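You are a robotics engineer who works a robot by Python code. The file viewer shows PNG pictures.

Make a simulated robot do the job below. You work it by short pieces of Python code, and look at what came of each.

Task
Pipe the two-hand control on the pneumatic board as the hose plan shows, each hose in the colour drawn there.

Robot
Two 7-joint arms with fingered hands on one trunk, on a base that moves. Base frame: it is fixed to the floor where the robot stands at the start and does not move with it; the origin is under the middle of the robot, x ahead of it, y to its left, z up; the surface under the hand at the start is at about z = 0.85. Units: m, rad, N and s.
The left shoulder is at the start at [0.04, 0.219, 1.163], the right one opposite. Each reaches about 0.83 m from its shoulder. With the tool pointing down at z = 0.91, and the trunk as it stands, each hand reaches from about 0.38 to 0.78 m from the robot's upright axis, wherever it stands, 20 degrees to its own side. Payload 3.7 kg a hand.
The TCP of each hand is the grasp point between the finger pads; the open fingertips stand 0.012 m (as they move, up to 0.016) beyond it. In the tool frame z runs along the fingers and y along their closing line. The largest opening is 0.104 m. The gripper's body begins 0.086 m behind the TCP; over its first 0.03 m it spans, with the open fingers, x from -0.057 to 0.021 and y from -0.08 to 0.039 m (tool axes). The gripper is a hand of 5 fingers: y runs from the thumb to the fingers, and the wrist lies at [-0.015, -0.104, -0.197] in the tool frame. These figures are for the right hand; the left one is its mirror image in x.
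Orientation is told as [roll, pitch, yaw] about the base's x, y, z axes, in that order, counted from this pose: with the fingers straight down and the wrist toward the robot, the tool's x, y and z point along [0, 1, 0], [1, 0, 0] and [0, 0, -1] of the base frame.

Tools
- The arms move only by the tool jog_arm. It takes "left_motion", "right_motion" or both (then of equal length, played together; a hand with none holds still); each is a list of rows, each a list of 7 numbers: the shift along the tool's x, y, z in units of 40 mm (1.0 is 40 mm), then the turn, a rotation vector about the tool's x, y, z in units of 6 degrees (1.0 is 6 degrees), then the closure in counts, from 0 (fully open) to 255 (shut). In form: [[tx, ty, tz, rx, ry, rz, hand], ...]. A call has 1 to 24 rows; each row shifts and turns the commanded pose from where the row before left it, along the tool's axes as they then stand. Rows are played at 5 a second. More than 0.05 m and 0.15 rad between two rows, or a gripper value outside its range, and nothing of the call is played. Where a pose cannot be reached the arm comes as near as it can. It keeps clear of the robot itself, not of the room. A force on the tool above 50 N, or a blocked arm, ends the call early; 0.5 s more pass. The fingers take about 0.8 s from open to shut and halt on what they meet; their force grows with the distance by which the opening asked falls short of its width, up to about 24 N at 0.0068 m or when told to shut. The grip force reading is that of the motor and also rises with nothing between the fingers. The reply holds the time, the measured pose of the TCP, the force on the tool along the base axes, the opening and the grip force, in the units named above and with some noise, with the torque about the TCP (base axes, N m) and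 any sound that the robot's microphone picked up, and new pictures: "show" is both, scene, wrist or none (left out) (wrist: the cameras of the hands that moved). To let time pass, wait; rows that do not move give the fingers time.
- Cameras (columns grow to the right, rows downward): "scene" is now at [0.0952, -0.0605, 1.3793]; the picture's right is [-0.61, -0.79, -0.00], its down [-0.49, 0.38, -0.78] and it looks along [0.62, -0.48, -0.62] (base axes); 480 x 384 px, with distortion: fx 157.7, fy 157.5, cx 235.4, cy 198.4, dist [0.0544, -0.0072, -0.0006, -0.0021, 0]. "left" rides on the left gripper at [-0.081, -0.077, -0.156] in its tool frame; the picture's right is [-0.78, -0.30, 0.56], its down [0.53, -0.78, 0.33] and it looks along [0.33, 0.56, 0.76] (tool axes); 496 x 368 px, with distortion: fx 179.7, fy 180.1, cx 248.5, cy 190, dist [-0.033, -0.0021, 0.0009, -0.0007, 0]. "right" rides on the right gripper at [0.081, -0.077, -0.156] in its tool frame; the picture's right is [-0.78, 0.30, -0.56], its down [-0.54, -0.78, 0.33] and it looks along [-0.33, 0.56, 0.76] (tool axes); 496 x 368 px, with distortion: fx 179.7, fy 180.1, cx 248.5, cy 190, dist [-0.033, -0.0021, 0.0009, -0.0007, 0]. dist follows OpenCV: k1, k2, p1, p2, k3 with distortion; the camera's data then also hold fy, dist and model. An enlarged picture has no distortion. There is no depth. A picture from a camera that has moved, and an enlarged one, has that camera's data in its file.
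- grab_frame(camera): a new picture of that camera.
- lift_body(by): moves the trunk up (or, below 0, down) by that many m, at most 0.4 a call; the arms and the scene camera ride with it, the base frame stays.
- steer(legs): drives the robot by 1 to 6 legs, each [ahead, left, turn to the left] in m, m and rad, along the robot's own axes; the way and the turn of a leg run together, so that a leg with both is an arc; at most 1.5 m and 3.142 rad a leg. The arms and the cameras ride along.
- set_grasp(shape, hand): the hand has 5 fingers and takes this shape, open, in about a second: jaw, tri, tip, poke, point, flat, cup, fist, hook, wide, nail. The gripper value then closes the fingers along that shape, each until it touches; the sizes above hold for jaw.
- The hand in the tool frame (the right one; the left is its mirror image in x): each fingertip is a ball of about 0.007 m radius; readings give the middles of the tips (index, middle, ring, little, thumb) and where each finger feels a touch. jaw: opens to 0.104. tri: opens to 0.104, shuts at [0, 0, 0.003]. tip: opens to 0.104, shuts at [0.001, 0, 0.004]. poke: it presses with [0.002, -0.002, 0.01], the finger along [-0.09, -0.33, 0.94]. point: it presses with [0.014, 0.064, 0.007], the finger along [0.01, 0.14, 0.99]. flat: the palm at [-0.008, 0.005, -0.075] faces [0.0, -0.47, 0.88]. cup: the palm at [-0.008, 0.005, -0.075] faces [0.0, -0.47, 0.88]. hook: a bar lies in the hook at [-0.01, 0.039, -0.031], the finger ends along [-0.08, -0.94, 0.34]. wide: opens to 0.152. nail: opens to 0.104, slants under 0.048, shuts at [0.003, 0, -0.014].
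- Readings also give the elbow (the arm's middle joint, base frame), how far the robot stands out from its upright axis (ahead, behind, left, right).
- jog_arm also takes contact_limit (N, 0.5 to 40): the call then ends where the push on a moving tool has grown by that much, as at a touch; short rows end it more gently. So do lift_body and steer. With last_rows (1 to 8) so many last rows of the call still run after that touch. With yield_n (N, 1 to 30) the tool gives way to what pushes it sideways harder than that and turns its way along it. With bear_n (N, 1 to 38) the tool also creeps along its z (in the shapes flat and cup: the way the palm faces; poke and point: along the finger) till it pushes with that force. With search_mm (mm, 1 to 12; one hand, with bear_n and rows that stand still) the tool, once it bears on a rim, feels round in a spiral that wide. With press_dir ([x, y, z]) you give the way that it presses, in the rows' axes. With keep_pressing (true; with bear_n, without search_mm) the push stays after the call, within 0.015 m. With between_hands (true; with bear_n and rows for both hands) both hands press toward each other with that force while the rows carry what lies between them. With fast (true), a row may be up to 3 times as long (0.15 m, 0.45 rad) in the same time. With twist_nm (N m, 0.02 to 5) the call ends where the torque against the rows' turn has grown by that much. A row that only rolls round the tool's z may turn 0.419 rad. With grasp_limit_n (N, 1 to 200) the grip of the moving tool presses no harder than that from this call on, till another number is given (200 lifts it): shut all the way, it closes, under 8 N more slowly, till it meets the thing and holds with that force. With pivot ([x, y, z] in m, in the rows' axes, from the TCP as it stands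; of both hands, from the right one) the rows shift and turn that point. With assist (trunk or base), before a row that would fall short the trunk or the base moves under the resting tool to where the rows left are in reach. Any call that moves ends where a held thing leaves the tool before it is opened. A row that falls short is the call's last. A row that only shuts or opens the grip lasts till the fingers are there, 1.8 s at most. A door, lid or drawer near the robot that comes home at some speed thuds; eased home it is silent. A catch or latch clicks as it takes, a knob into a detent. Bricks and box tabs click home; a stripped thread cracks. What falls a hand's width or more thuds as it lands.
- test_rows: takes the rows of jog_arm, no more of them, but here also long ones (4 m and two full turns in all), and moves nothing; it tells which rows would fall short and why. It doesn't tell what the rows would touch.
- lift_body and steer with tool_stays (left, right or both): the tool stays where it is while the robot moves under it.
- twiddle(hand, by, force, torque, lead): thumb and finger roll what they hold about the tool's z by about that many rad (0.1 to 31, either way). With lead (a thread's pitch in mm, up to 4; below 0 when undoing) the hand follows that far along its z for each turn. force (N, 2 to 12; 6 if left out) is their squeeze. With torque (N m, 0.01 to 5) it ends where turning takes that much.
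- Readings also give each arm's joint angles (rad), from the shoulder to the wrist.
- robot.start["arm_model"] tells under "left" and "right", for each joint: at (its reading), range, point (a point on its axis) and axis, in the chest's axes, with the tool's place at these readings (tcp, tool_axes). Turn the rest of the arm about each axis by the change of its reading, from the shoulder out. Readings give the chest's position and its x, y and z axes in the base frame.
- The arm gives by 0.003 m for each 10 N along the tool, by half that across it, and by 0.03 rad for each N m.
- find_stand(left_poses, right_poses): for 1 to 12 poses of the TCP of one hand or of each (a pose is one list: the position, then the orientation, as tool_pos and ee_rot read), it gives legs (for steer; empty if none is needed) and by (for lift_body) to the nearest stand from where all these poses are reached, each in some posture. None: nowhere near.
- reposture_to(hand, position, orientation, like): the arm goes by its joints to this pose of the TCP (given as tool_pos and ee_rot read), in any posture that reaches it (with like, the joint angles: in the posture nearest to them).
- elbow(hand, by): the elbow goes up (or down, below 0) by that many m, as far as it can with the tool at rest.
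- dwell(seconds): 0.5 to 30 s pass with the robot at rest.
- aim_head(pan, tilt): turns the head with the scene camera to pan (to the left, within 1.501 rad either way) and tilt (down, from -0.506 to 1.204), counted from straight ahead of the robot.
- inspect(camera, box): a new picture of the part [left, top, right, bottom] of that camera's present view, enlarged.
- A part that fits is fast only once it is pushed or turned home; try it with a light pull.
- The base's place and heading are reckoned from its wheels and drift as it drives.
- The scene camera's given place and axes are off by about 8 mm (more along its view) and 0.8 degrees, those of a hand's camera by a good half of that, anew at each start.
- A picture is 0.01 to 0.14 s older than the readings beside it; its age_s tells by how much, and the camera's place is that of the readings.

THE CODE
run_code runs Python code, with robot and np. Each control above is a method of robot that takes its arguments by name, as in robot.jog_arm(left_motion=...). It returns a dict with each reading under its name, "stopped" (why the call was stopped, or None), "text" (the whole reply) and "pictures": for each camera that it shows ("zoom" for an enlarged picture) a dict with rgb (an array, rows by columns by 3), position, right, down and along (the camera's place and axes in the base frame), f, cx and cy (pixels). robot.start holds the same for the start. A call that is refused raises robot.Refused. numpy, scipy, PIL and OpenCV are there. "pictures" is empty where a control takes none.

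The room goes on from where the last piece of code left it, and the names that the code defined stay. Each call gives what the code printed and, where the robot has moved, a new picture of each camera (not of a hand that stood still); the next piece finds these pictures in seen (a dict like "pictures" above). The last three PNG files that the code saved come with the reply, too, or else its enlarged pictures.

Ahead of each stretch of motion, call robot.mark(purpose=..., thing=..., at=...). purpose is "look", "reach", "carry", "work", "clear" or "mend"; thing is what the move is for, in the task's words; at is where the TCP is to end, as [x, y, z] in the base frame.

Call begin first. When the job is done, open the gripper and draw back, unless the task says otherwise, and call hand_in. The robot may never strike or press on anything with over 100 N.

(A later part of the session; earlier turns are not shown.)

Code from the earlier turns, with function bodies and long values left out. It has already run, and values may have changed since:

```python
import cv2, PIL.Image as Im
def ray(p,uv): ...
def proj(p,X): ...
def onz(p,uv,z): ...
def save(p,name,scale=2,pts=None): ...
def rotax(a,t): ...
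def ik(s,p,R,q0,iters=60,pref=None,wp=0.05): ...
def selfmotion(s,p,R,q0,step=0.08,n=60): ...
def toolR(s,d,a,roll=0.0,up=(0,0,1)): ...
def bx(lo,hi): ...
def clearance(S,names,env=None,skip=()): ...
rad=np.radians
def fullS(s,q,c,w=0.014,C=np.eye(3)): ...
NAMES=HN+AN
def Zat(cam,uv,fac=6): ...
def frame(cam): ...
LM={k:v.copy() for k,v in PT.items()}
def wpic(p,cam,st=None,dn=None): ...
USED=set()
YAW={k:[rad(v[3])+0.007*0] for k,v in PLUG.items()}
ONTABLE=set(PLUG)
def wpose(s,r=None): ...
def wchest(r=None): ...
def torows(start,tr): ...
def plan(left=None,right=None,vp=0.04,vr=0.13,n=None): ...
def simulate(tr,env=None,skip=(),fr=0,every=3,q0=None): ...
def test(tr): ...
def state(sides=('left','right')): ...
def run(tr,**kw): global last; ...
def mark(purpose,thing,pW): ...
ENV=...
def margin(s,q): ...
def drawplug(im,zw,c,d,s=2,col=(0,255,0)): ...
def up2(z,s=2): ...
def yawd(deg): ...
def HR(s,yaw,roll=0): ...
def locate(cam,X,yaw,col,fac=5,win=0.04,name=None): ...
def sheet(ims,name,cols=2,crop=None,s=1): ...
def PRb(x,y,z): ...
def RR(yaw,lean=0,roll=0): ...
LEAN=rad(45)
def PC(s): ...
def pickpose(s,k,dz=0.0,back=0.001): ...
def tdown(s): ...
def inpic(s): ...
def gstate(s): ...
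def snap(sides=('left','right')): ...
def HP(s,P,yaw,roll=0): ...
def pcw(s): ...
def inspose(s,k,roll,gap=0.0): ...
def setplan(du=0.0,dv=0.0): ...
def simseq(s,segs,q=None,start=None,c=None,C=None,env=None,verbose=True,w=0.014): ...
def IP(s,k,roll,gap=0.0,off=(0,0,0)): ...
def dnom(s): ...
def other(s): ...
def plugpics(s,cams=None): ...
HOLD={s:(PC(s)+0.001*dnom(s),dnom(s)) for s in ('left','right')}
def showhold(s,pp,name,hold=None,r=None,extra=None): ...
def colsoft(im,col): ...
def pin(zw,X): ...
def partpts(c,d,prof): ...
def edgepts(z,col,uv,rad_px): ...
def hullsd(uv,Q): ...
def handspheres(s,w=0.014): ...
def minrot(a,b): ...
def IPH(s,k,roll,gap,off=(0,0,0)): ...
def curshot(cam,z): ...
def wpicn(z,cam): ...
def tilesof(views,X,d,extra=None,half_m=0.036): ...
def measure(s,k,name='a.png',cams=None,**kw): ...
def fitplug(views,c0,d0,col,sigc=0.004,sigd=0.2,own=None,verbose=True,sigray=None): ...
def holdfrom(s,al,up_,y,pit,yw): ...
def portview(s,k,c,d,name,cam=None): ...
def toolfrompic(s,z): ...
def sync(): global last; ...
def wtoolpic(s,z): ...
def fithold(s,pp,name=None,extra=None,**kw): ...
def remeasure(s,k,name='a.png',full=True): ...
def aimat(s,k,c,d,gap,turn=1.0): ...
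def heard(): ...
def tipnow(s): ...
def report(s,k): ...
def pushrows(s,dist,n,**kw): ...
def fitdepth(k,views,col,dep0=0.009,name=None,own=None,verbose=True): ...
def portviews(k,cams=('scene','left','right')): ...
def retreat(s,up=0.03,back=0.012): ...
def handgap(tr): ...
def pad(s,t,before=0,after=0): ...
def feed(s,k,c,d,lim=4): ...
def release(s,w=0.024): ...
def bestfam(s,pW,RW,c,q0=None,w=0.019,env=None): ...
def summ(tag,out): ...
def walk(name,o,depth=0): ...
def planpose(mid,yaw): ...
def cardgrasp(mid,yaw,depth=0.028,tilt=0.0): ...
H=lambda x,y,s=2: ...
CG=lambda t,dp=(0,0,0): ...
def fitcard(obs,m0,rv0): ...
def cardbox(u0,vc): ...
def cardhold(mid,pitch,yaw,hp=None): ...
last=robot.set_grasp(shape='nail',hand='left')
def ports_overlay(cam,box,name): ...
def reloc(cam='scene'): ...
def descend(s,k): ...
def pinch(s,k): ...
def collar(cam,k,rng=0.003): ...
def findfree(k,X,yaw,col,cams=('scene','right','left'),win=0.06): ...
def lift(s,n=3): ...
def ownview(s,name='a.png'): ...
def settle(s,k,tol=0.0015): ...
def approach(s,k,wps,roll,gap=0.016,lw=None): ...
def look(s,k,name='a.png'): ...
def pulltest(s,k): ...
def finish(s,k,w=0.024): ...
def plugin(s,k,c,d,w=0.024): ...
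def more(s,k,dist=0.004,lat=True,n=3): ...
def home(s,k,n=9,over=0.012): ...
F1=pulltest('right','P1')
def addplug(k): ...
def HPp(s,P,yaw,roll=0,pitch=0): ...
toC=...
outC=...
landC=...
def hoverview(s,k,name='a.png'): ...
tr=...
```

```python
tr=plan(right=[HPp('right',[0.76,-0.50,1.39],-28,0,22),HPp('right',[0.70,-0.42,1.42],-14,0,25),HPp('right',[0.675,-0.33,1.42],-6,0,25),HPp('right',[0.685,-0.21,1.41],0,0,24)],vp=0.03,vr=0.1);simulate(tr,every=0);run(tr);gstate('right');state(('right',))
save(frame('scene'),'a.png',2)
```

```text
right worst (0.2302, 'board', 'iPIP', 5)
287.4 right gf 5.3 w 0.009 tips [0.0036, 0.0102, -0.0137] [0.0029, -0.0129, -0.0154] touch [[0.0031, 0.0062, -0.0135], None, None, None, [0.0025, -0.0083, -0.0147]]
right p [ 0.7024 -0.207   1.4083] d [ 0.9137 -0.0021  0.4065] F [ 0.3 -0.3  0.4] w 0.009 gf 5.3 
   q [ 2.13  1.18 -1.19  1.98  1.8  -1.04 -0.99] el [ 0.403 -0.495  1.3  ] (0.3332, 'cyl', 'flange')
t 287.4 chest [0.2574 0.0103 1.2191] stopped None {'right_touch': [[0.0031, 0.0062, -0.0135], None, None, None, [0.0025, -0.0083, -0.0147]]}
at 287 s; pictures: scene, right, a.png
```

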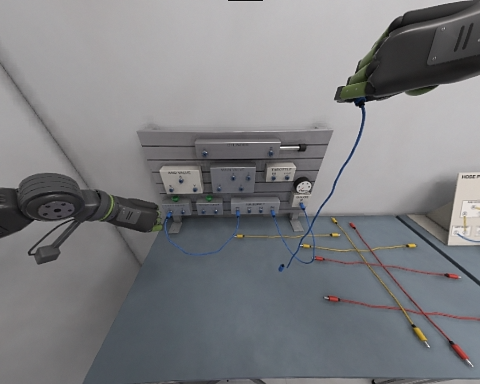

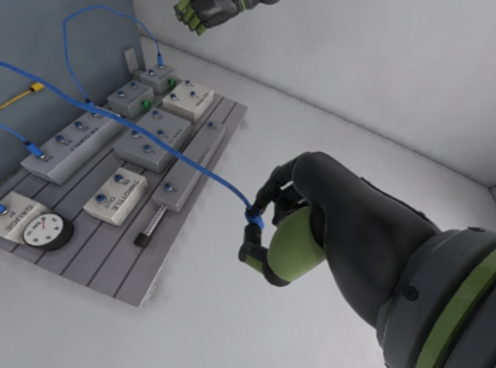

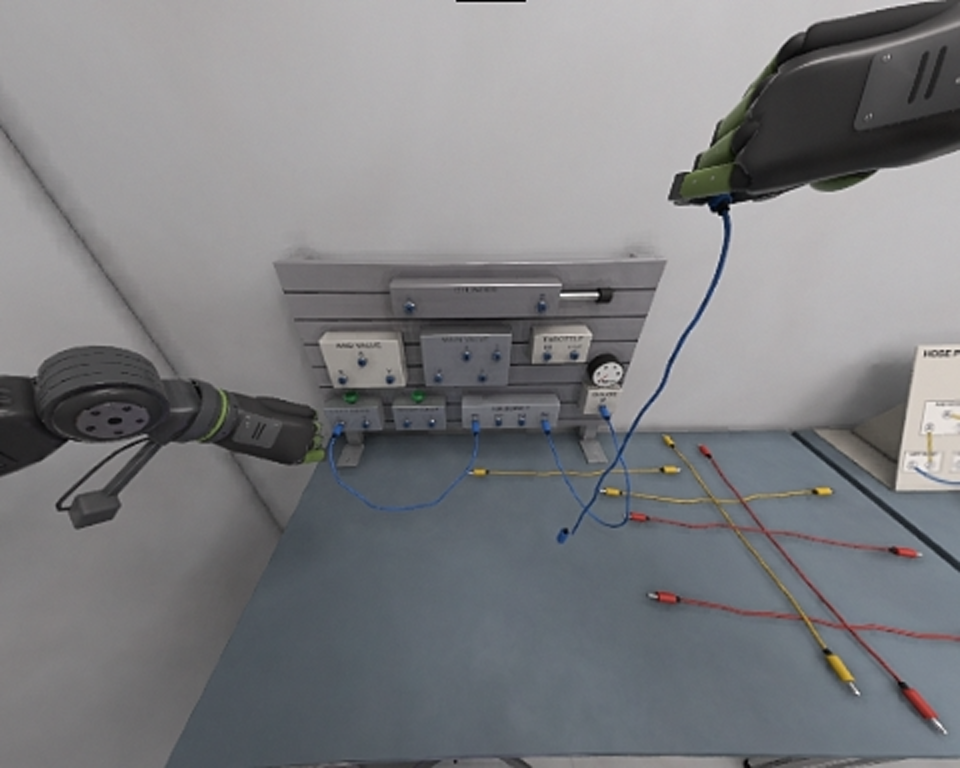

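```python
fs=wpic(frame('scene'),'scene');fl=wpic(frame('left'),'left');save(frame('left'),'a.png',2)
zs_=Zat('scene',(281,268),6);save(zs_,'b.png',2)
o,v=ray(fs,(281,268))
for zz_ in (0.86,0.89,0.92): P=o+v*(zz_-o[2])/v[2];print(P,proj(fl,P)*2)
```

```text
[ 0.6925 -0.1723  0.86  ] [399.1745 119.2108]
[ 0.6758 -0.1631  0.89  ] [381.5158 107.5974]
[ 0.6591 -0.1539  0.92  ] [361.3199  94.4041]
at 290 s; pictures: a.png, b.png
```

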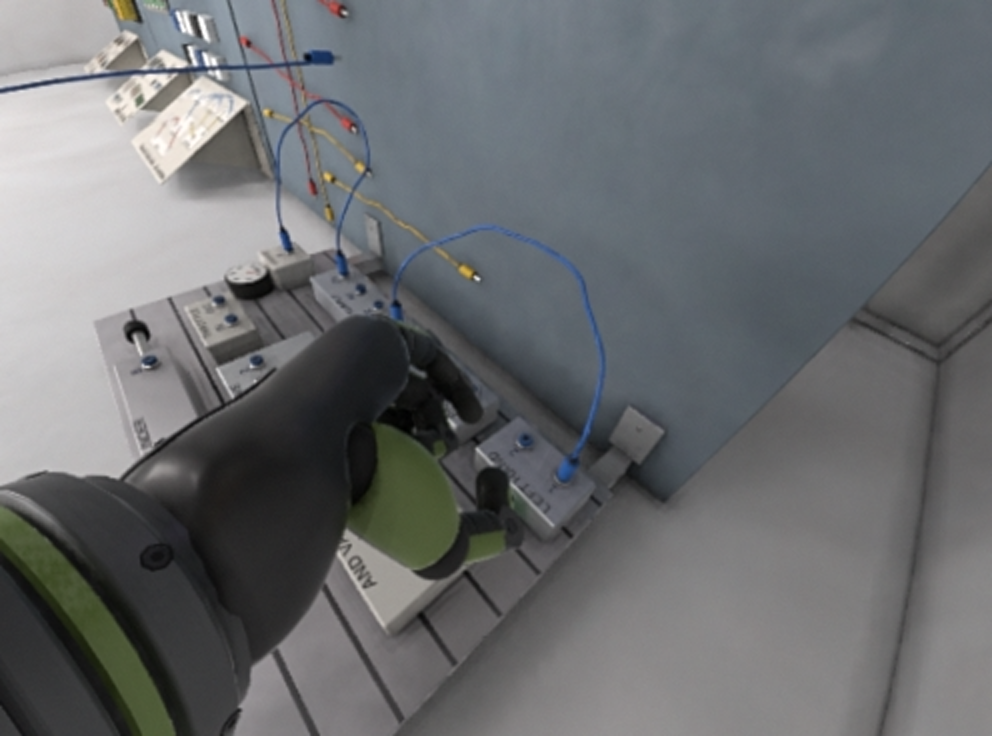

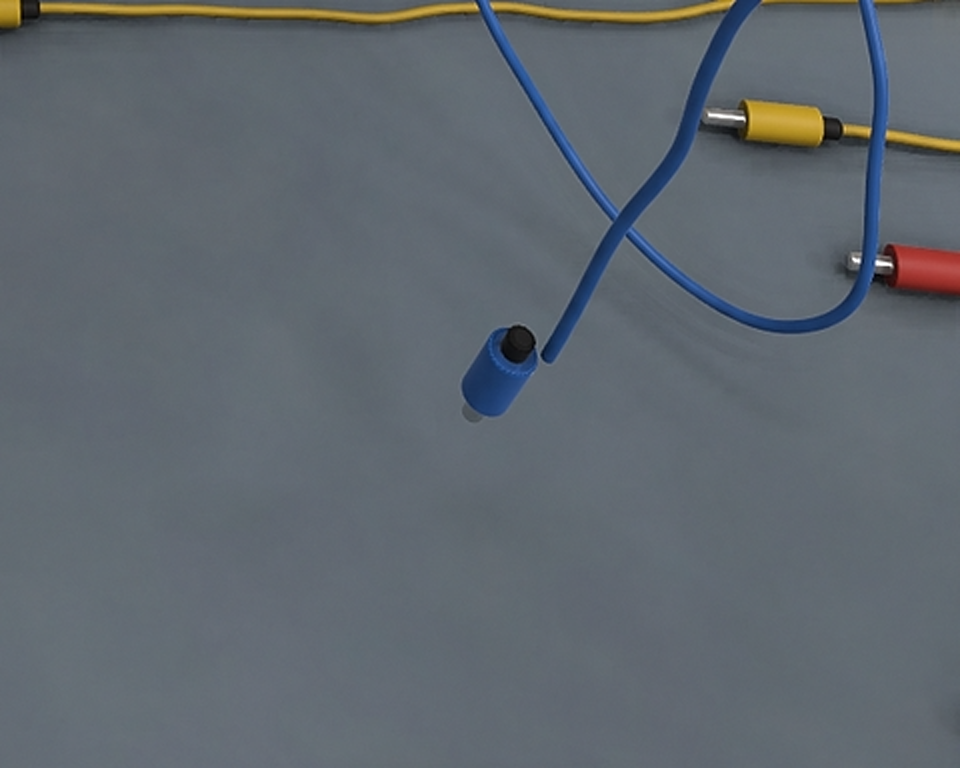

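```python
ims=[]
for i in range(2):
    ims.append(Zat('scene',(283,268),5)['rgb']);ims.append(cv2.resize(Zat('left',(160,35),5)['rgb'],(480,384)))
sheet(ims,'a.png');gstate('right')
```

```text
287.4 right gf 5.3 w 0.009 tips [0.0036, 0.0102, -0.0137] [0.0029, -0.0129, -0.0154] touch [[0.0031, 0.0062, -0.0135], None, None, None, [0.0025, -0.0083, -0.0147]]
at 293 s; pictures: a.png
```

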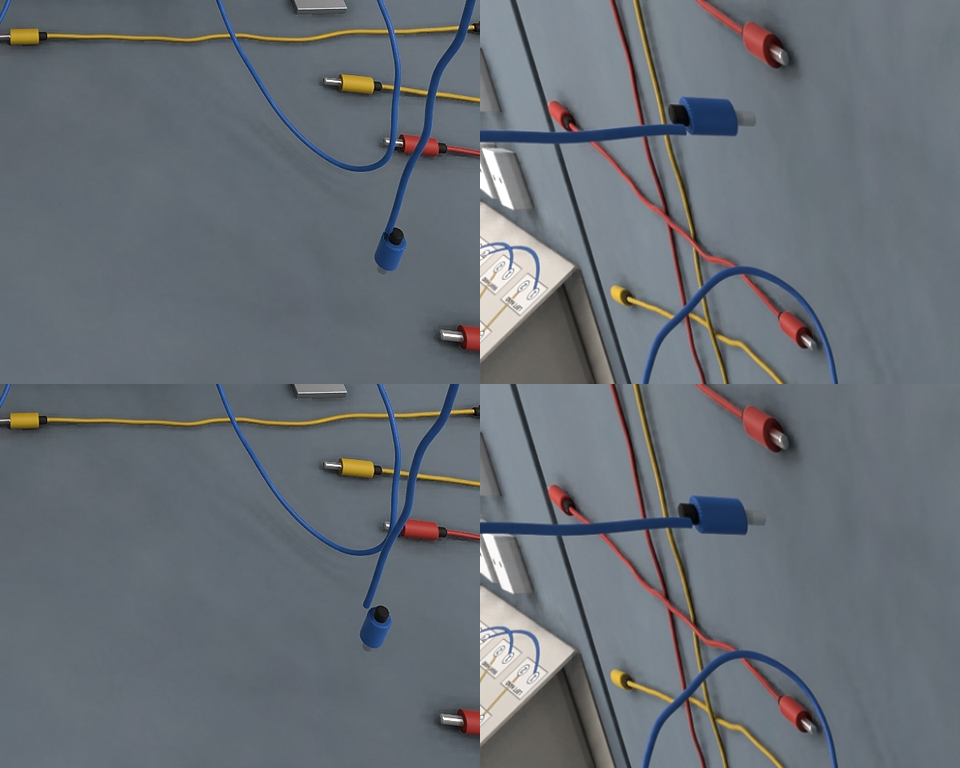

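```python
landC=[HPp('right',[0.70,-0.215,1.315],0,-2,18),HPp('right',[0.685,-0.02,1.255],0,-8,12),HPp('right',[0.68,0.13,1.19],0,-13,6),HP('right',[0.75,0.135,1.05],0,-15)]
tr=approach('right','R1',landC,-15,lw=[HP('left',[0.70,0.36,1.12],-5,-25)])
```

```text
left worst (0.0184, 'wall', 'elbow', 26)
right worst (0.0413, 'RH', 'lDIP', 26)
arm gap (0.077, 'palm2', 'iPIP', 16)
at 293 s; pictures: none, as the robot has not moved
```

```python
for P_,rl in (([0.76,0.33,1.13],-30),([0.75,0.32,1.08],-35),([0.78,0.34,1.15],-30)):
    tr=approach('right','R1',landC,-15,lw=[HP('left',P_,-5,rl)])
```

```text
left worst (0.0365, 'wall', 'elbow', 1)
right worst (0.0413, 'RH', 'lDIP', 26)
arm gap (0.064, 'iPIP', 'iPIP', 19)
left worst (0.0366, 'wall', 'elbow', 0)
right worst (0.0413, 'RH', 'lDIP', 26)
arm gap (0.046, 'palm2', 'iPIP', 18)
left worst (0.0366, 'wall', 'elbow', 0)
right worst (0.0413, 'RH', 'lDIP', 26)
arm gap (0.076, 'palm1', 'iPIP', 17)
at 293 s; pictures: none, as the robot has not moved
```

```python
run(tr);gstate('right');c_,d_=look('right','R1');state();save(frame('scene'),'c.png',2)
```

```text
302.7 right gf 5.8 w 0.0082 tips [0.0035, 0.0101, -0.0139] [0.0035, -0.0134, -0.0149] touch [[0.0031, 0.0062, -0.0125], None, None, None, [0.003, -0.0084, -0.0152]]
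scene 10 ['aA', 'aX', 'aY', 'L2', 'cA', 'm4', 'm2', 'tI', 'cB', 'tO']
left 8 ['cB', 'cA', 'm4', 'm2', 'm14', 'm1', 'R1', 'L2']
right 2 ['R2', 'R1']
  fit sd mm [0.67 0.33 0.38] deg [0.3 0.3] offs [ 0.  -0.1  0.1  0.   0.   0.   0.6  0.  -0. ] inl [227, 0, 10] [432, 11, 38]
right hold: along 1.8 up -0.8 y 0.9 mm; pitch up 8.7, toward fingers -1.4 deg tip [0.8581 0.1393 0.9858] dir [0.9974 0.0389 0.0611]
port - tip (mm) [16.8 -1.2 -0.5] tilt deg [2.2 3.5]
collar right R1 score 0.85 offset mm [ 0.9 -0.2]
port - tip [16.8 -0.3 -0.7]
left p [0.7925 0.3439 1.1418] d [ 0.9963 -0.0857  0.0002] F [0.4 0.5 0.9] w 0.0246 gf 0.0 
   q [ 2.05  1.22 -1.79  1.83  1.69 -1.09 -1.47] el [0.419 0.523 1.27 ] (0.0424, 'wall', 'elbow')
right p [0.8407 0.1367 0.9763] d [ 0.9956  0.0234 -0.0911] F [ 0.2  0.1 -0.7] w 0.0082 gf 5.8 
   q [ 1.58  0.   -1.78  1.25  1.18 -0.76 -0.47] el [ 0.614 -0.191  1.217] (0.0788, 'and', 'flange')
t 302.7 chest [0.2595 0.0111 1.2177] stopped None {'right_touch': [[0.0031, 0.0062, -0.0125], None, None, None, [0.003, -0.0084, -0.0152]]}
at 304 s; pictures: scene, right, left, a.png, b.png, c.png
```

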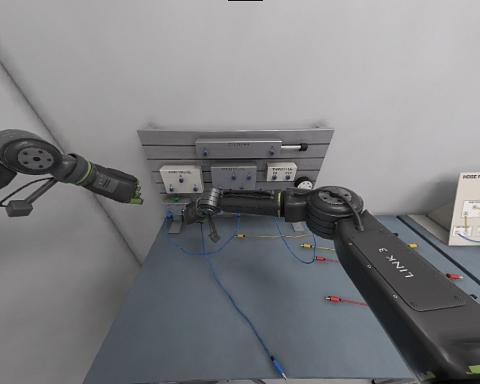

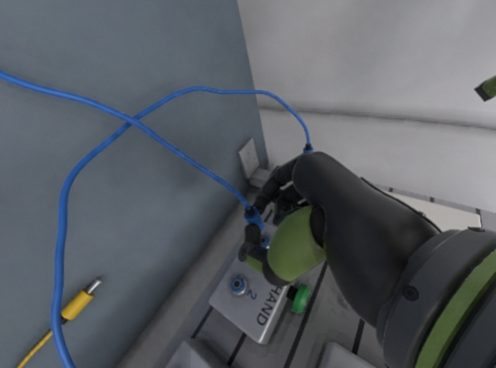

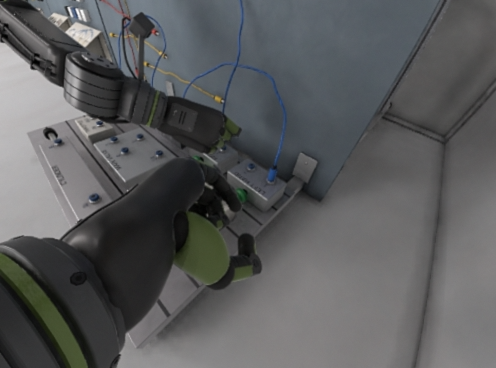

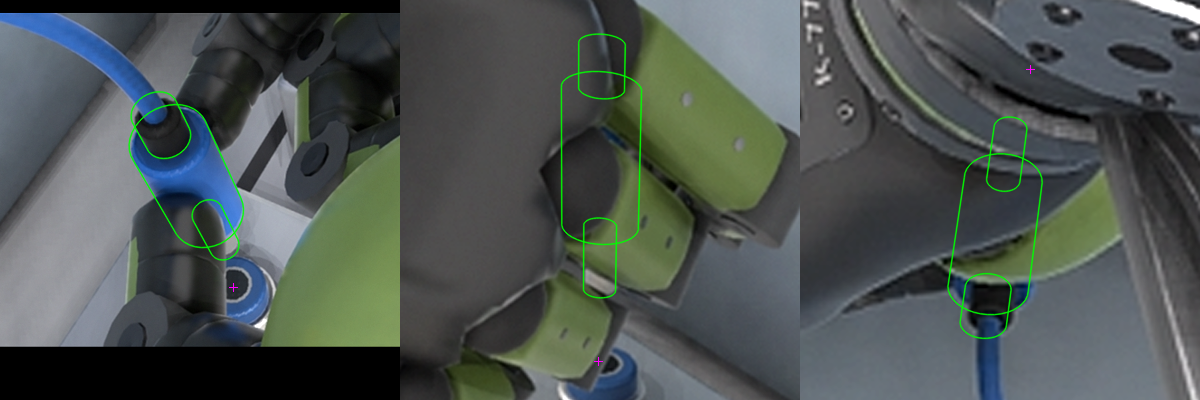

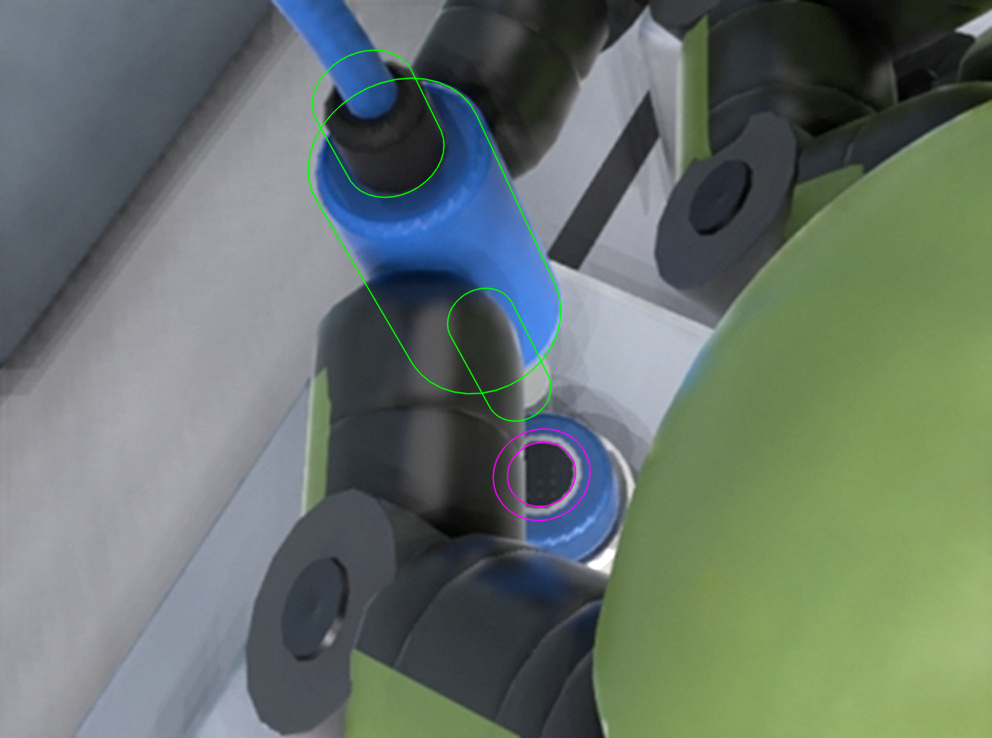

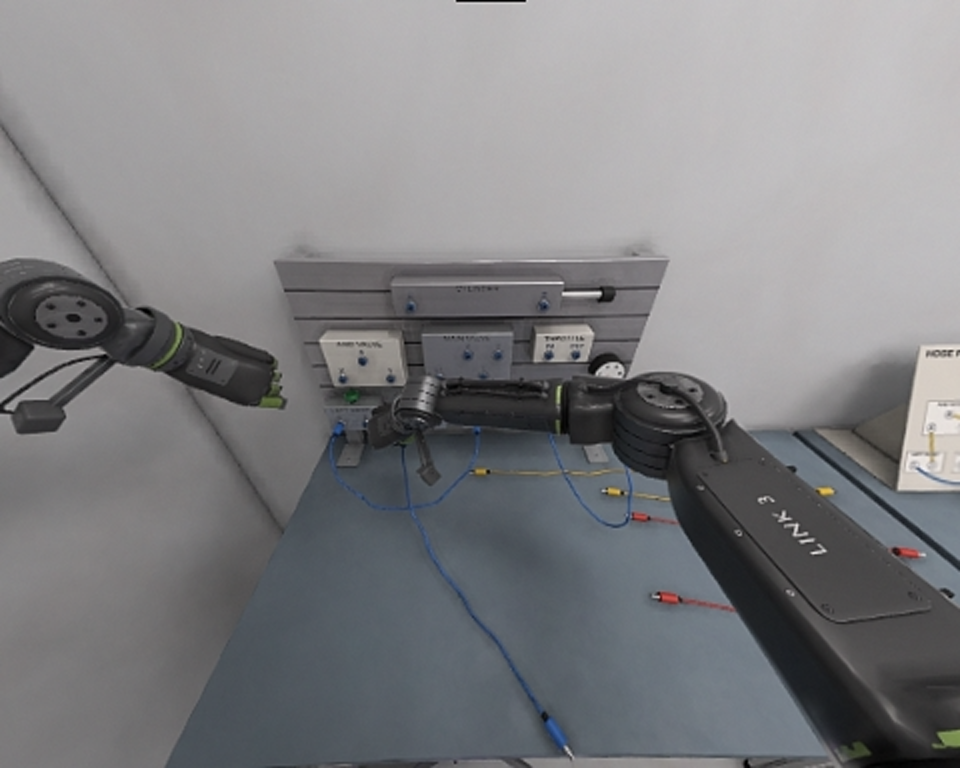

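```python
ok=plugin('right','R1',c_,d_);print(ok)
fs=wpic(frame('scene'),'scene');X=onz(fs,(276,360),0.8577);print(X)
o_=findfree('Cl',X,rad(-150),'b',cams=('scene',),win=0.06);save(frame('scene'),'a.png',2)
```

```text
STOPPED stopped in row 9 (right hand): the force on the tool changed by as much as was asked; the commanded pose now lies on the row's line, as far along as the tool got
t 306.9 depth 5.4 lat [0.2 1.2] F [-1.  -0.9 -0.5] gf 9.2 [] stopped in row 9 (right hand): the force on the tool changed by as much as was asked; the commanded pose now lies on the row's line, as far along as the tool got
t 309.1 depth 18.2 lat [1.9 0.5] F [-15.3  -0.5  -2.6] gf 24.3 ['heard: snap'] None
t 310.5 depth 14.6 lat [-0.3  2. ] F [ 0.9  0.4 -1.8] gf 14.6 [] None
t 311.0 depth 15.0 lat [0.4 0.3] F [ 4.8  0.7 -2.1] gf 24.0 [] None
312.1 right gf 0.1 w 0.025 tips [0.0017, 0.0202, -0.0143] [0.0019, -0.021, -0.0152] touch [None, None, None, None, None]
True
[ 0.4547 -0.0952  0.8577]
scene [ 0.4638 -0.0822  0.8577] -142.5 rms 0.11 size 0.17
Cl2 [ 0.4638 -0.0822  0.8577] [-142.471]
at 312 s; pictures: scene, right, s_loc.png, a.png
```

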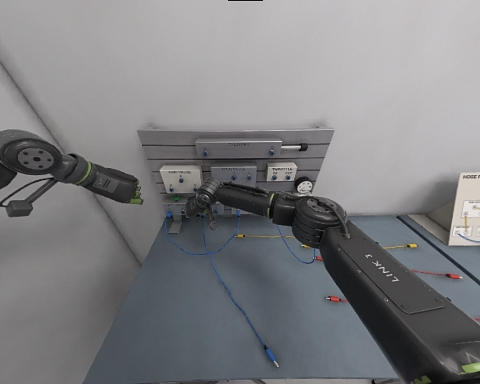

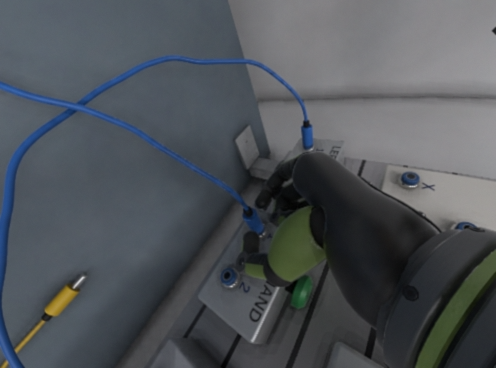

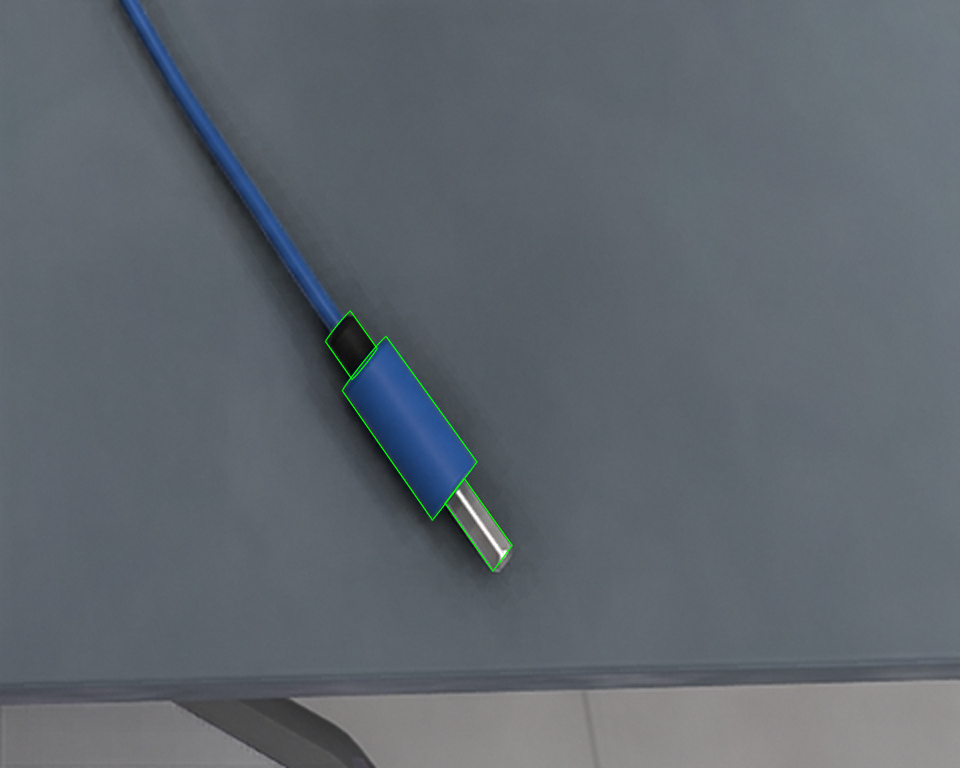

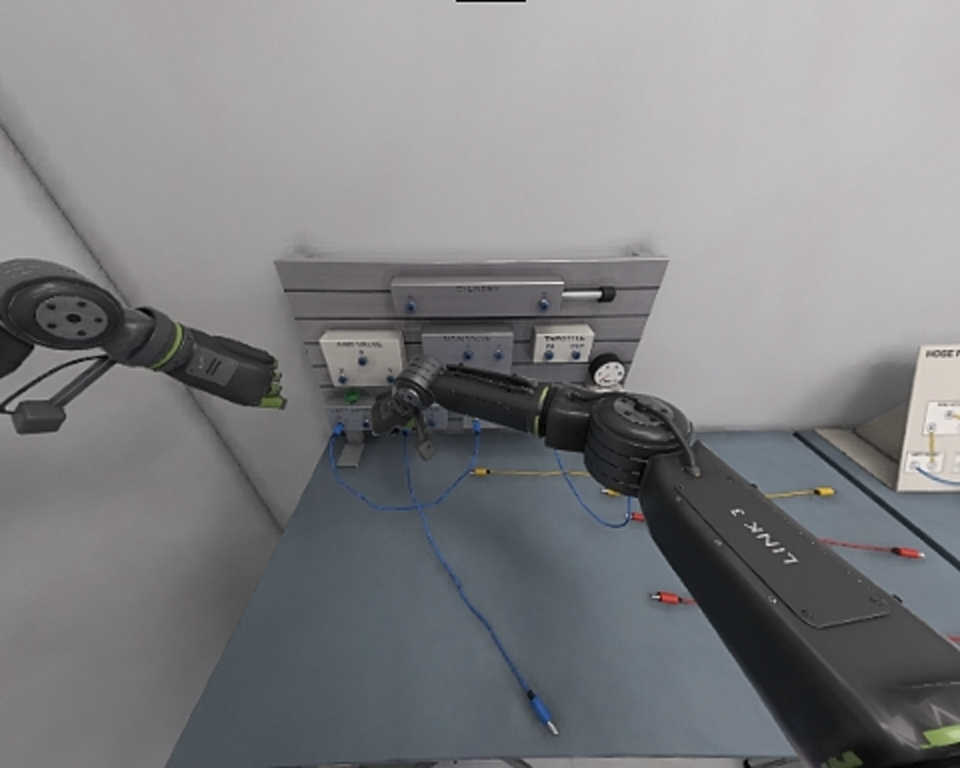

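```python
addplug('R1')
qs=np.array([1.4,0.34,-2.17,2.01,0.61,-1.91,1.59])
def pickfeas(s,X,yaw,lean,base,cz,seeds=None):
    R=toolR(s,yawd(yaw),rad(lean));p=np.array(X)-R@PC(s);C=rotax([0,0,1],rad(base[2]));c=np.array([base[0],base[1],cz])
    q,e=ik(s,C.T@(p-c),C.T@R,qs if seeds is None else seeds,200)
    if e>1e-3: return None
    fam=selfmotion(s,C.T@(p-c),C.T@R,q,0.12,25);best=max(fam,key=lambda q:margin(s,q));S,Ps=fullS(s,best,c,0.019,C)
    return margin(s,best),best,Ps[3],clearance(S[20:],NAMES[20:])
for lean in (45,35):
  for base in ((0.26,0.01,0),(0.1,0.02,0),(0.1,0.05,-20),(0.15,0.08,-35),(0.03,0.0,-15),(0.0,-0.2,0),(0.2,0.06,-50)):
    for cz in (1.22,1.1):
        r_=pickfeas('right',LM['Cl2'],-138,lean,base,cz)
        if r_: print(lean,base,cz,'margin %.2f'%r_[0],np.round(r_[1],2),np.round(r_[2],2),r_[3])
```

```text
45 (0.26, 0.01, 0) 1.22 margin 0.19 [ 1.47 -0.21 -2.29  1.84  1.77 -1.77  2.63] [ 0.6  -0.13  1.18] (0.0361, 'table', 'cam')
45 (0.26, 0.01, 0) 1.1 margin 0.22 [ 1.84 -0.19 -2.1   2.06  2.07 -1.77  2.61] [ 0.6  -0.13  1.17] (0.0361, 'table', 'cam')
45 (0.1, 0.02, 0) 1.22 margin 0.20 [ 1.56 -0.16 -2.37  1.42  1.69 -1.76  2.09] [ 0.45 -0.13  1.2 ] (0.0361, 'table', 'cam')
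45 (0.1, 0.02, 0) 1.1 margin 0.21 [ 1.91 -0.12 -2.3   1.63  1.9  -1.8   2.04] [ 0.44 -0.14  1.19] (0.0361, 'table', 'cam')
45 (0.1, 0.05, -20) 1.22 margin 0.06 [ 1.38 -0.34 -2.16  1.16  1.29 -1.94  1.79] [ 0.37 -0.15  1.15] (0.0361, 'table', 'cam')
45 (0.1, 0.05, -20) 1.1 margin 0.07 [ 1.78 -0.33 -2.14  1.39  1.63 -1.93  1.81] [ 0.38 -0.15  1.15] (0.0361, 'table', 'cam')
35 (0.26, 0.01, 0) 1.22 margin 0.20 [ 1.52 -0.19 -2.28  1.97  1.68 -1.69  2.81] [ 0.61 -0.13  1.19] (0.0642, 'table', 'cam')
35 (0.26, 0.01, 0) 1.1 margin 0.24 [ 1.9  -0.16 -2.07  2.17  1.99 -1.69  2.76] [ 0.6  -0.14  1.19] (0.0642, 'table', 'cam')
35 (0.1, 0.02, 0) 1.22 margin 0.26 [ 1.55 -0.03 -2.25  1.58  1.52 -1.75  2.26] [ 0.46 -0.17  1.2 ] (0.0642, 'table', 'cam')
35 (0.1, 0.02, 0) 1.1 margin 0.29 [ 1.94 -0.03 -2.24  1.77  1.81 -1.72  2.2 ] [ 0.44 -0.17  1.2 ] (0.0642, 'table', 'cam')
35 (0.1, 0.05, -20) 1.22 margin 0.15 [ 1.44 -0.26 -2.14  1.35  1.28 -1.83  1.97] [ 0.38 -0.18  1.17] (0.0642, 'table', 'cam')
35 (0.1, 0.05, -20) 1.1 margin 0.15 [ 1.8  -0.23 -2.06  1.54  1.56 -1.86  1.96] [ 0.37 -0.19  1.16] (0.0642, 'table', 'cam')
35 (0.15, 0.08, -35) 1.22 margin 0.07 [ 1.33 -0.32 -2.05  1.44  1.05 -1.94  1.88] [ 0.36 -0.19  1.14] (0.0642, 'table', 'cam')
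35 (0.15, 0.08, -35) 1.1 margin 0.08 [ 1.74 -0.32 -1.96  1.62  1.42 -1.92  1.91] [ 0.36 -0.19  1.14] (0.0642, 'table', 'cam')
35 (0.03, 0.0, -15) 1.22 margin 0.06 [ 1.25 -0.34 -1.9   0.91  0.98 -1.94  1.68] [ 0.31 -0.17  1.12] (0.0642, 'table', 'cam')
35 (0.03, 0.0, -15) 1.1 margin 0.07 [ 1.67 -0.32 -2.01  1.14  1.45 -1.94  1.75] [ 0.33 -0.18  1.12] (0.0642, 'table', 'cam')
at 312 s; pictures: none, as the robot has not moved
```

```python
YAW['Cl2']=[rad(-140)]
to2=[retreat('right'),HP('right',[0.76,0.08,1.07],-12,-10),HP('right',[0.67,-0.05,1.04],-60),HP('right',[0.55,-0.10,0.97],-110),pickpose('right','Cl2',0.05),pickpose('right','Cl2',0.008)]
on2=[pickpose('right','Cl2',0.03),HP('right',[0.55,-0.11,0.95],-110),HP('right',[0.68,-0.11,0.99],-60,-3),HP('right',[0.78,-0.07,0.99],-18,-6),IPH('right','P2',-7,0.016)]
q=simseq('right',[to2,on2,[IPH('right','P2',-7,-0.018)]],w=0.012)
tr=plan(right=to2,vp=0.045,vr=0.14);print(len(tr['right']));simulate(tr,every=3)
rows=torows(wpose('right'),tr['right'][1::2]+[tr['right'][-1]]);print(robot.test_rows(right_motion=rows)['text'])
```

```text
right n25 [ 1.42 -0.14 -2.2   1.85  1.74 -1.87  2.65] el [ 0.6  -0.15  1.16] min|q6| 0.88 lim 0.02 dq 0.27 e 0.000 (0.0066, 'plR1', 'itip') (0.043, 'and', 'flange')
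  right n22 [ 2.07  0.29 -2.55  1.61  0.29  0.06  0.89] el [ 0.57 -0.29  1.35] min|q6| 0.03 lim 0.02 dq 0.24 e 0.029 (0.011, 'reP1', 'itip') (0.0615, 'table', 'cam')
  right n3 [ 2.    0.27 -2.55  1.44 -0.04  0.16  1.2 ] el [ 0.58 -0.28  1.33] min|q6| 0.09 lim 0.02 dq 0.14 e 0.023 (0.0014, 'plP1', 'iDIP') (0.0405, 'main', 'flange')
23
  right 0 [ 1.52 -0.08 -1.6   1.01  1.29 -0.88 -0.71] el [ 0.61 -0.17  1.2 ] e 0.0 (0.0123, 'plR1', 'ttip')
  right 3 [ 1.68  0.2  -1.67  1.73  0.9  -1.07  0.03] el [ 0.61 -0.25  1.25] e 0.0 (0.0898, 'reR1', 'itip')
  right 6 [ 1.67  0.27 -1.7   2.03  0.69 -1.47  0.53] el [ 0.6  -0.27  1.25] e 0.0 (0.1266, 'reP1', 'itip')
  right 9 [ 1.6   0.28 -1.72  2.19  0.64 -1.87  0.92] el [ 0.61 -0.28  1.23] e 0.0 (0.1395, 'reP1', 'iDIP')
  right 12 [ 1.78  0.09 -1.96  2.19  1.03 -1.99  1.56] el [ 0.61 -0.22  1.28] e 0.0 (0.1583, 'table', 'itip')
  right 15 [ 1.8  -0.04 -2.07  2.13  1.42 -1.99  2.03] el [ 0.61 -0.18  1.28] e 0.0 (0.126, 'table', 'itip')
  right 18 [ 1.64 -0.1  -2.1   2.02  1.68 -1.98  2.43] el [ 0.61 -0.16  1.23] e 0.0 (0.0847, 'table', 'itip')
  right 21 [ 1.46 -0.13 -2.17  1.88  1.77 -1.89  2.67] el [ 0.6  -0.15  1.17] e 0.0 (0.0231, 'table', 'itip')
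  right 22 [ 1.42 -0.14 -2.2   1.85  1.74 -1.87  2.65] el [ 0.6  -0.15  1.16] e 0.0 (0.008, 'table', 'itip')
right worst (0.008, 'table', 'itip', 22)
every row is in reach
right fingertips at the last pose, as now bent (base frame): [[0.416, -0.229, 0.865], [0.423, -0.2, 0.9], [0.416, -0.199, 0.917], [0.412, -0.201, 0.93], [0.399, -0.191, 0.866]]
at 312 s; pictures: scene
```

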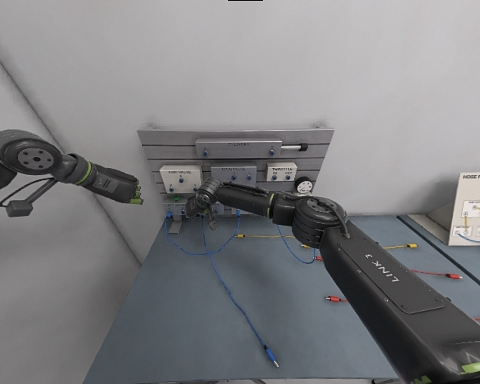

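```python
to2=[retreat('right'),HP('right',[0.76,0.07,1.05],-12,-10),HP('right',[0.67,-0.07,0.99],-60),HP('right',[0.55,-0.11,0.935],-110),pickpose('right','Cl2',0.04),pickpose('right','Cl2',0.008)]
mark('reach','blue hose (other plug)',pickpose('right','Cl2')[0])
tr=plan(right=to2,vp=0.045,vr=0.125);simulate(tr,every=0);run(tr,grasp_limit_n=10);ok=settle('right','Cl2');hoverview('right','Cl2');fitdepth('R1',portviews('R1'),'b',name='b.png');state(('right',))
```

```text
right worst (0.008, 'table', 'itip', 24)
hover error mm [2.1 1.8 0.2]
depth on axis mm 14.0
right p [ 0.4548 -0.0911  0.8573] d [-0.764  -0.6453 -0.0006] F [ 0.4  0.9 -0.6] w 0.0248 gf 0.1 
   q [ 1.32 -0.07 -2.11  1.86  1.65 -2.01  2.68] el [ 0.598 -0.169  1.13 ] (0.0445, 'table', 'cam')
t 318.1 chest [0.2583 0.0123 1.219 ] stopped None {}
at 318 s; pictures: scene, right, a.png, b.png
```

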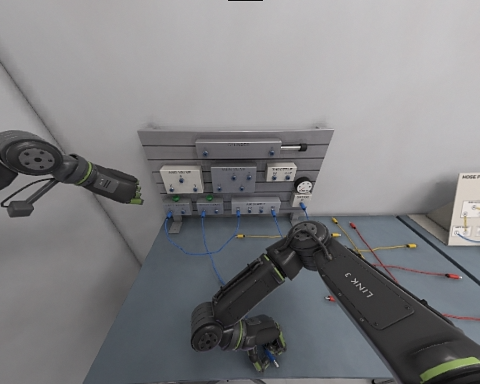

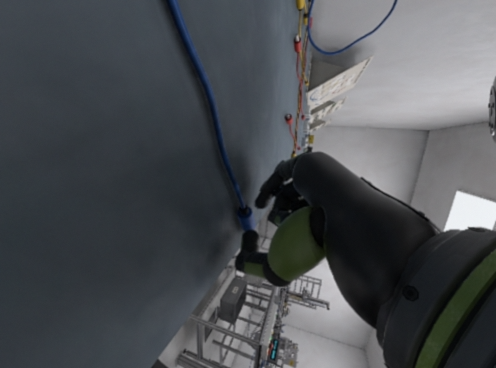

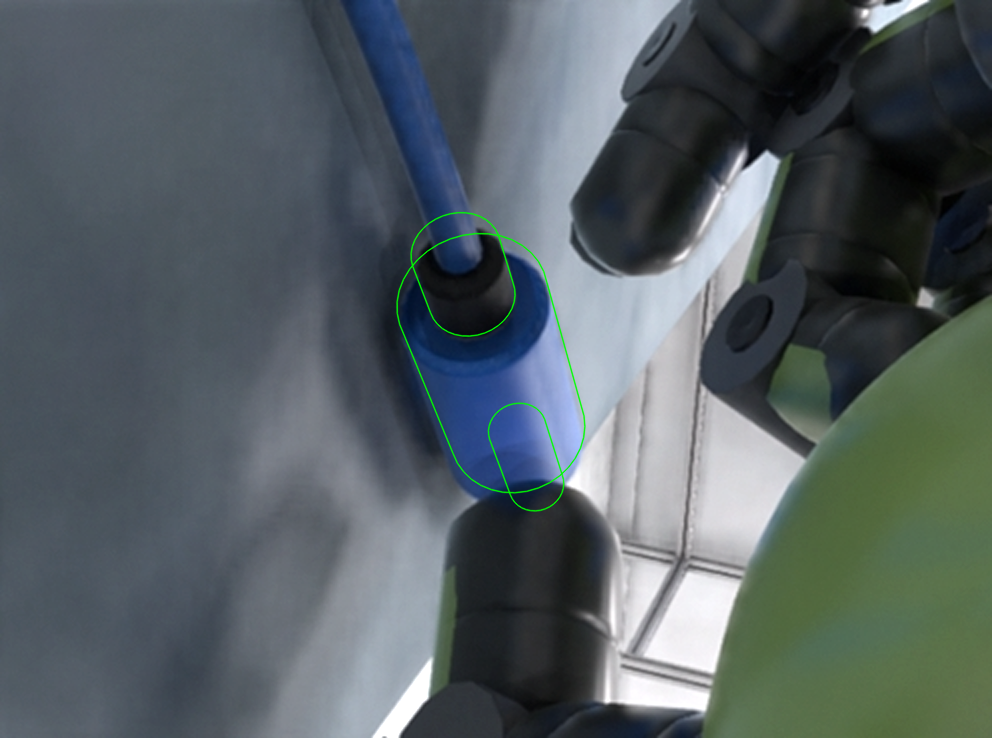

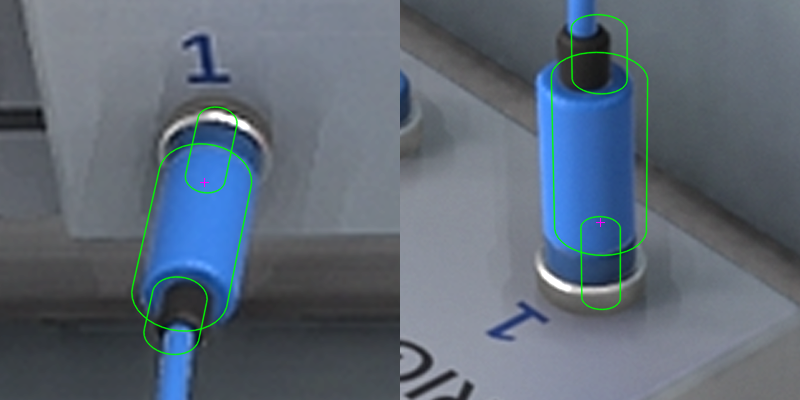

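```python
descend('right','Cl2');pinch('right','Cl2');mark('carry','blue hose to AIR SUPPLY P2',IPH('right','P2',-7,-0.013)[0]);lift('right',2);ownview('right')
c,C=wchest();mid=[HP('right',[0.55,-0.115,0.92],-110),HP('right',[0.66,-0.12,0.97],-65,-3)]
q=simseq('right',[mid],w=0.012)
for dz in (0,-0.08,-0.14):
    print(dz);c2=c+[0,0,dz];qq,e=ik('right',C.T@(mid[-1][0]-c2),C.T@mid[-1][1],q)
    simseq('right',[[HP('right',[0.77,-0.075,0.985],-20,-7),IPH('right','P2',-7,0.016)],[IPH('right','P2',-7,-0.018)]],q=qq,start=mid[-1],c=c2,C=C,w=0.012)
```

```text
STOPPED stopped in row 4 (right hand): the force on the tool changed by as much as was asked; the commanded pose now lies on the row's line, as far along as the tool got
z of pinch 0.8577500074519873 F [-0.5  0.2  1.4]
320.8 right gf 4.8 w 0.0104 tips [0.0041, 0.0065, -0.0125] [0.0017, -0.0187, -0.0157] touch [[0.0071, 0.0026, -0.0068], None, None, None, [0.003, -0.0124, -0.0138]]
321.7 right gf 5.5 w 0.0096 tips [0.0045, 0.0082, -0.0147] [0.0031, -0.0172, -0.0151] touch [[0.0027, 0.0032, -0.0119], None, None, None, [0.002, -0.0111, -0.0116]]
  right n13 [ 1.96  0.17 -2.36  2.28  0.8  -1.54  1.55] el [ 0.59 -0.25  1.33] min|q6| 1.54 lim 0.02 dq 0.10 e 0.000 (0.02, 'table', 'itip') (0.0567, 'table', 'cam')
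0
  right n12 [ 2.04  0.35 -2.54  1.65  0.21  0.    0.85] el [ 0.57 -0.3   1.34] min|q6| 0.00 lim 0.02 dq 0.19 e 0.000 (0.0169, 'reP1', 'iDIP') (0.08, 'main', 'flange')
  right n3 [ 2.    0.29 -2.55  1.48  0.2   0.11  0.88] el [ 0.58 -0.29  1.33] min|q6| 0.04 lim 0.02 dq 0.06 e 0.001 (0.0052, 'plP1', 'iDIP') (0.0471, 'main', 'flange')
-0.08
  right n12 [ 2.27  0.31 -2.55  1.68  0.14  0.14  1.07] el [ 0.54 -0.29  1.32] min|q6| 0.08 lim 0.02 dq 0.46 e 0.067 (0.0137, 'reP1', 'itip') (0.0813, 'main', 'flange')
  right n3 [ 2.17  0.31 -2.54  1.51 -0.14  0.23  1.3 ] el [ 0.56 -0.29  1.3 ] min|q6| 0.17 lim 0.02 dq 0.22 e 0.015 (0.0055, 'plP1', 'iDIP') (0.0473, 'main', 'flange')
-0.14
  right n12 [ 2.13  0.55 -2.14  1.65  1.98 -0.49 -0.98] el [ 0.54 -0.36  1.22] min|q6| 0.35 lim 0.18 dq 0.46 e 0.000 (0.0169, 'reP1', 'iDIP') (0.08, 'main', 'flange')
  right n3 [ 2.03  0.51 -2.06  1.48  2.05 -0.56 -1.12] el [ 0.55 -0.35  1.2 ] min|q6| 0.51 lim 0.45 dq 0.06 e 0.000 (0.006, 'plP1', 'iDIP') (0.0473, 'main', 'flange')
at 322 s; pictures: scene, right, a.png
```

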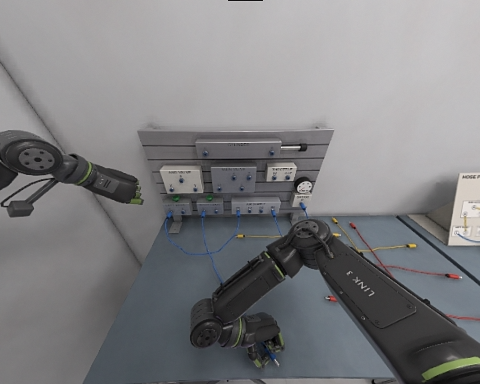

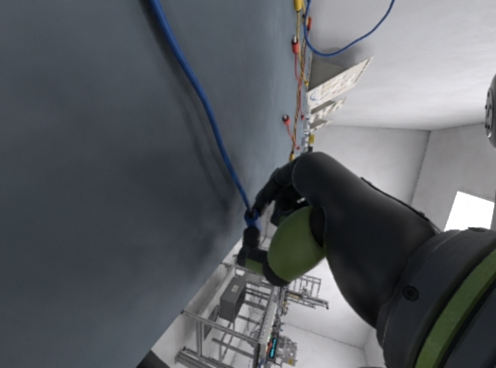

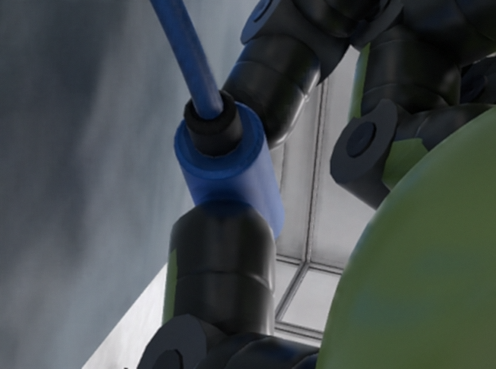

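```python
def guess(s):
    f=last[s+'_fingertips'];y=((f[0][1]+f[4][1])/2+0.001)*1e3+0.9;HOLD[s]=holdfrom(s,2.5,-1.5,y,6,-2)
guess('right')
mid=[HP('right',[0.55,-0.12,0.895],-110),HP('right',[0.64,-0.13,0.925],-75,-2),HP('right',[0.71,-0.11,0.96],-42,-5)]
tr=plan(right=mid,vp=0.03,vr=0.11);simulate(tr,every=3);run(tr);state(('right',))
q=simseq('right',[[HP('right',[0.78,-0.075,0.985],-15,-7),IPH('right','P2',-7,0.016)],[IPH('right','P2',-7,-0.018)]],w=0.012)
```

```text
right 0 [ 1.38 -0.08 -2.12  1.88  1.66 -1.99  2.63] el [ 0.6  -0.17  1.15] e 0.0 (0.0174, 'table', 'itip')
  right 3 [ 1.49 -0.06 -2.19  1.97  1.47 -1.98  2.37] el [ 0.61 -0.17  1.18] e 0.0 (0.0298, 'table', 'itip')
  right 6 [ 1.62 -0.02 -2.27  2.07  1.24 -1.91  2.12] el [ 0.61 -0.19  1.22] e 0.0 (0.0437, 'table', 'itip')
  right 9 [ 1.75  0.03 -2.35  2.16  1.   -1.76  1.87] el [ 0.61 -0.2   1.26] e 0.0 (0.0589, 'table', 'itip')
  right 12 [ 1.89  0.1  -2.44  2.23  0.76 -1.54  1.65] el [ 0.6  -0.23  1.3 ] e 0.0 (0.0757, 'table', 'itip')
  right 15 [ 2.01  0.18 -2.52  2.24  0.54 -1.27  1.44] el [ 0.59 -0.25  1.34] e 0.0 (0.0944, 'table', 'itip')
  right 17 [ 2.05  0.23 -2.55  2.22  0.45 -1.14  1.35] el [ 0.58 -0.27  1.35] e 0.0 (0.1016, 'table', 'itip')
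right worst (0.0174, 'table', 'itip', 0)
right p [ 0.7189 -0.1171  0.9521] d [ 0.7442 -0.668  -0.0024] F [-0.9 -0.  -0.5] w 0.0084 gf 5.1 
   q [ 1.78  0.5  -2.22  2.22  0.44 -1.31  0.96] el [ 0.575 -0.345  1.266] (0.1462, 'table', 'cam')
t 325.9 chest [0.2568 0.0124 1.2163] stopped None {'right_touch': [[0.0024, 0.0027, -0.0123], None, None, None, [0.0021, -0.0098, -0.0117]]}
  right n8 [ 2.06  0.31 -2.55  1.64  0.74  0.02  0.38] el [ 0.57 -0.29  1.35] min|q6| 0.02 lim 0.02 dq 0.25 e 0.014 (0.0126, 'reP1', 'iDIP') (0.0771, 'main', 'flange')
  right n3 [ 2.02  0.26 -2.55  1.47  0.26  0.12  0.87] el [ 0.58 -0.28  1.34] min|q6| 0.06 lim 0.02 dq 0.19 e 0.026 (0.0008, 'plP1', 'iDIP') (0.0434, 'main', 'flange')
at 326 s; pictures: scene, right
```

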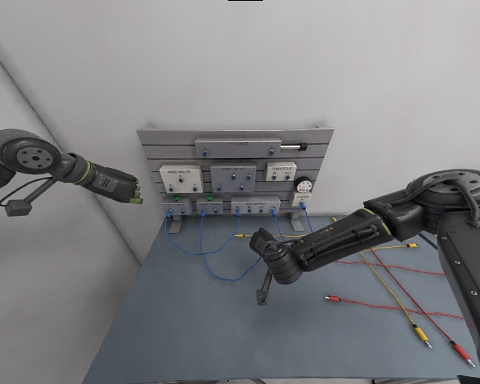

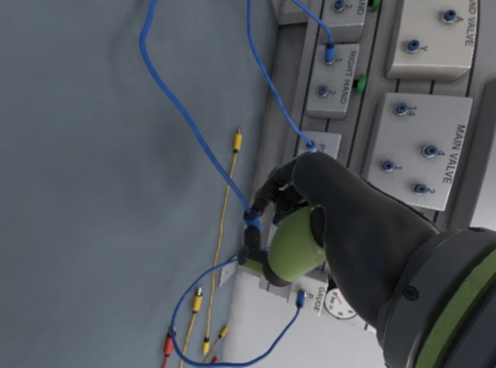

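```python
last=robot.elbow(hand='right',by=-0.09);state(('right',));guess('right')
tr=approach('right','P2',[HP('right',[0.78,-0.075,0.985],-15,-6)],-6);run(tr);state(('right',));c_,d_=look('right','P2')
```

```text
right p [ 0.7194 -0.1167  0.9529] d [ 0.7423 -0.67    0.0006] F [-0.5 -0.   0.4] w 0.0089 gf 5.5 
   q [ 1.44  0.63 -1.85  2.22  0.34 -1.45  0.65] el [ 0.558 -0.381  1.182] (0.1466, 'table', 'cam')
t 327.1 chest [0.2587 0.0112 1.2212] stopped None {'right_touch': [[0.0052, 0.0036, -0.0128], None, None, None, [0.0015, -0.011, -0.014]]}
right worst (0.0171, 'reP1', 'mPIP', 9)
arm gap (0.315, 'iPIP', 'iPIP', 9)
right p [ 0.8391 -0.0586  0.9779] d [ 0.9934  0.0278 -0.1116] F [-0.5 -0.  -0.3] w 0.0086 gf 5.9 
   q [ 1.81  0.54 -2.14  1.64  1.44 -0.32 -0.62] el [ 0.57  -0.357  1.278] (0.0785, 'main', 'flange')
t 329.6 chest [0.2591 0.0115 1.2212] stopped None {'right_touch': [[0.0027, 0.0023, -0.0126], None, None, None, [0.0042, -0.011, -0.013]]}
scene 13 ['aA', 'aX', 'aY', 'm14', 'L2', 'R2', 'cA', 'm4', 'm2', 'm1', 'tI', 'cB', 'tO']
left 8 ['cA', 'm4', 'm2', 'm14', 'm1', 'P2', 'R2', 'L2']
right 8 ['P3', 'P2', 'L2', 'aA', 'aX', 'aY', 'm14', 'm4']
  fit sd mm [0.64 0.33 0.34] deg [0.4 0.3] offs [ 0.  -0.   0.1  0.4  0.1 -0. ] inl [223, 4] [432, 23]
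right hold: along 1.9 up -2.1 y -1.6 mm; pitch up 9.6, toward fingers -3.2 deg tip [ 0.8577 -0.0614  0.985 ] dir [ 0.998  -0.011   0.0626]
port - tip (mm) [17.2  1.5  0.4] tilt deg [-0.6  3.6]
collar right P2 score 0.95 offset mm [-0. -0.]
port - tip [17.2  1.5  0.4]
at 330 s; pictures: scene, right, a.png, b.png
```

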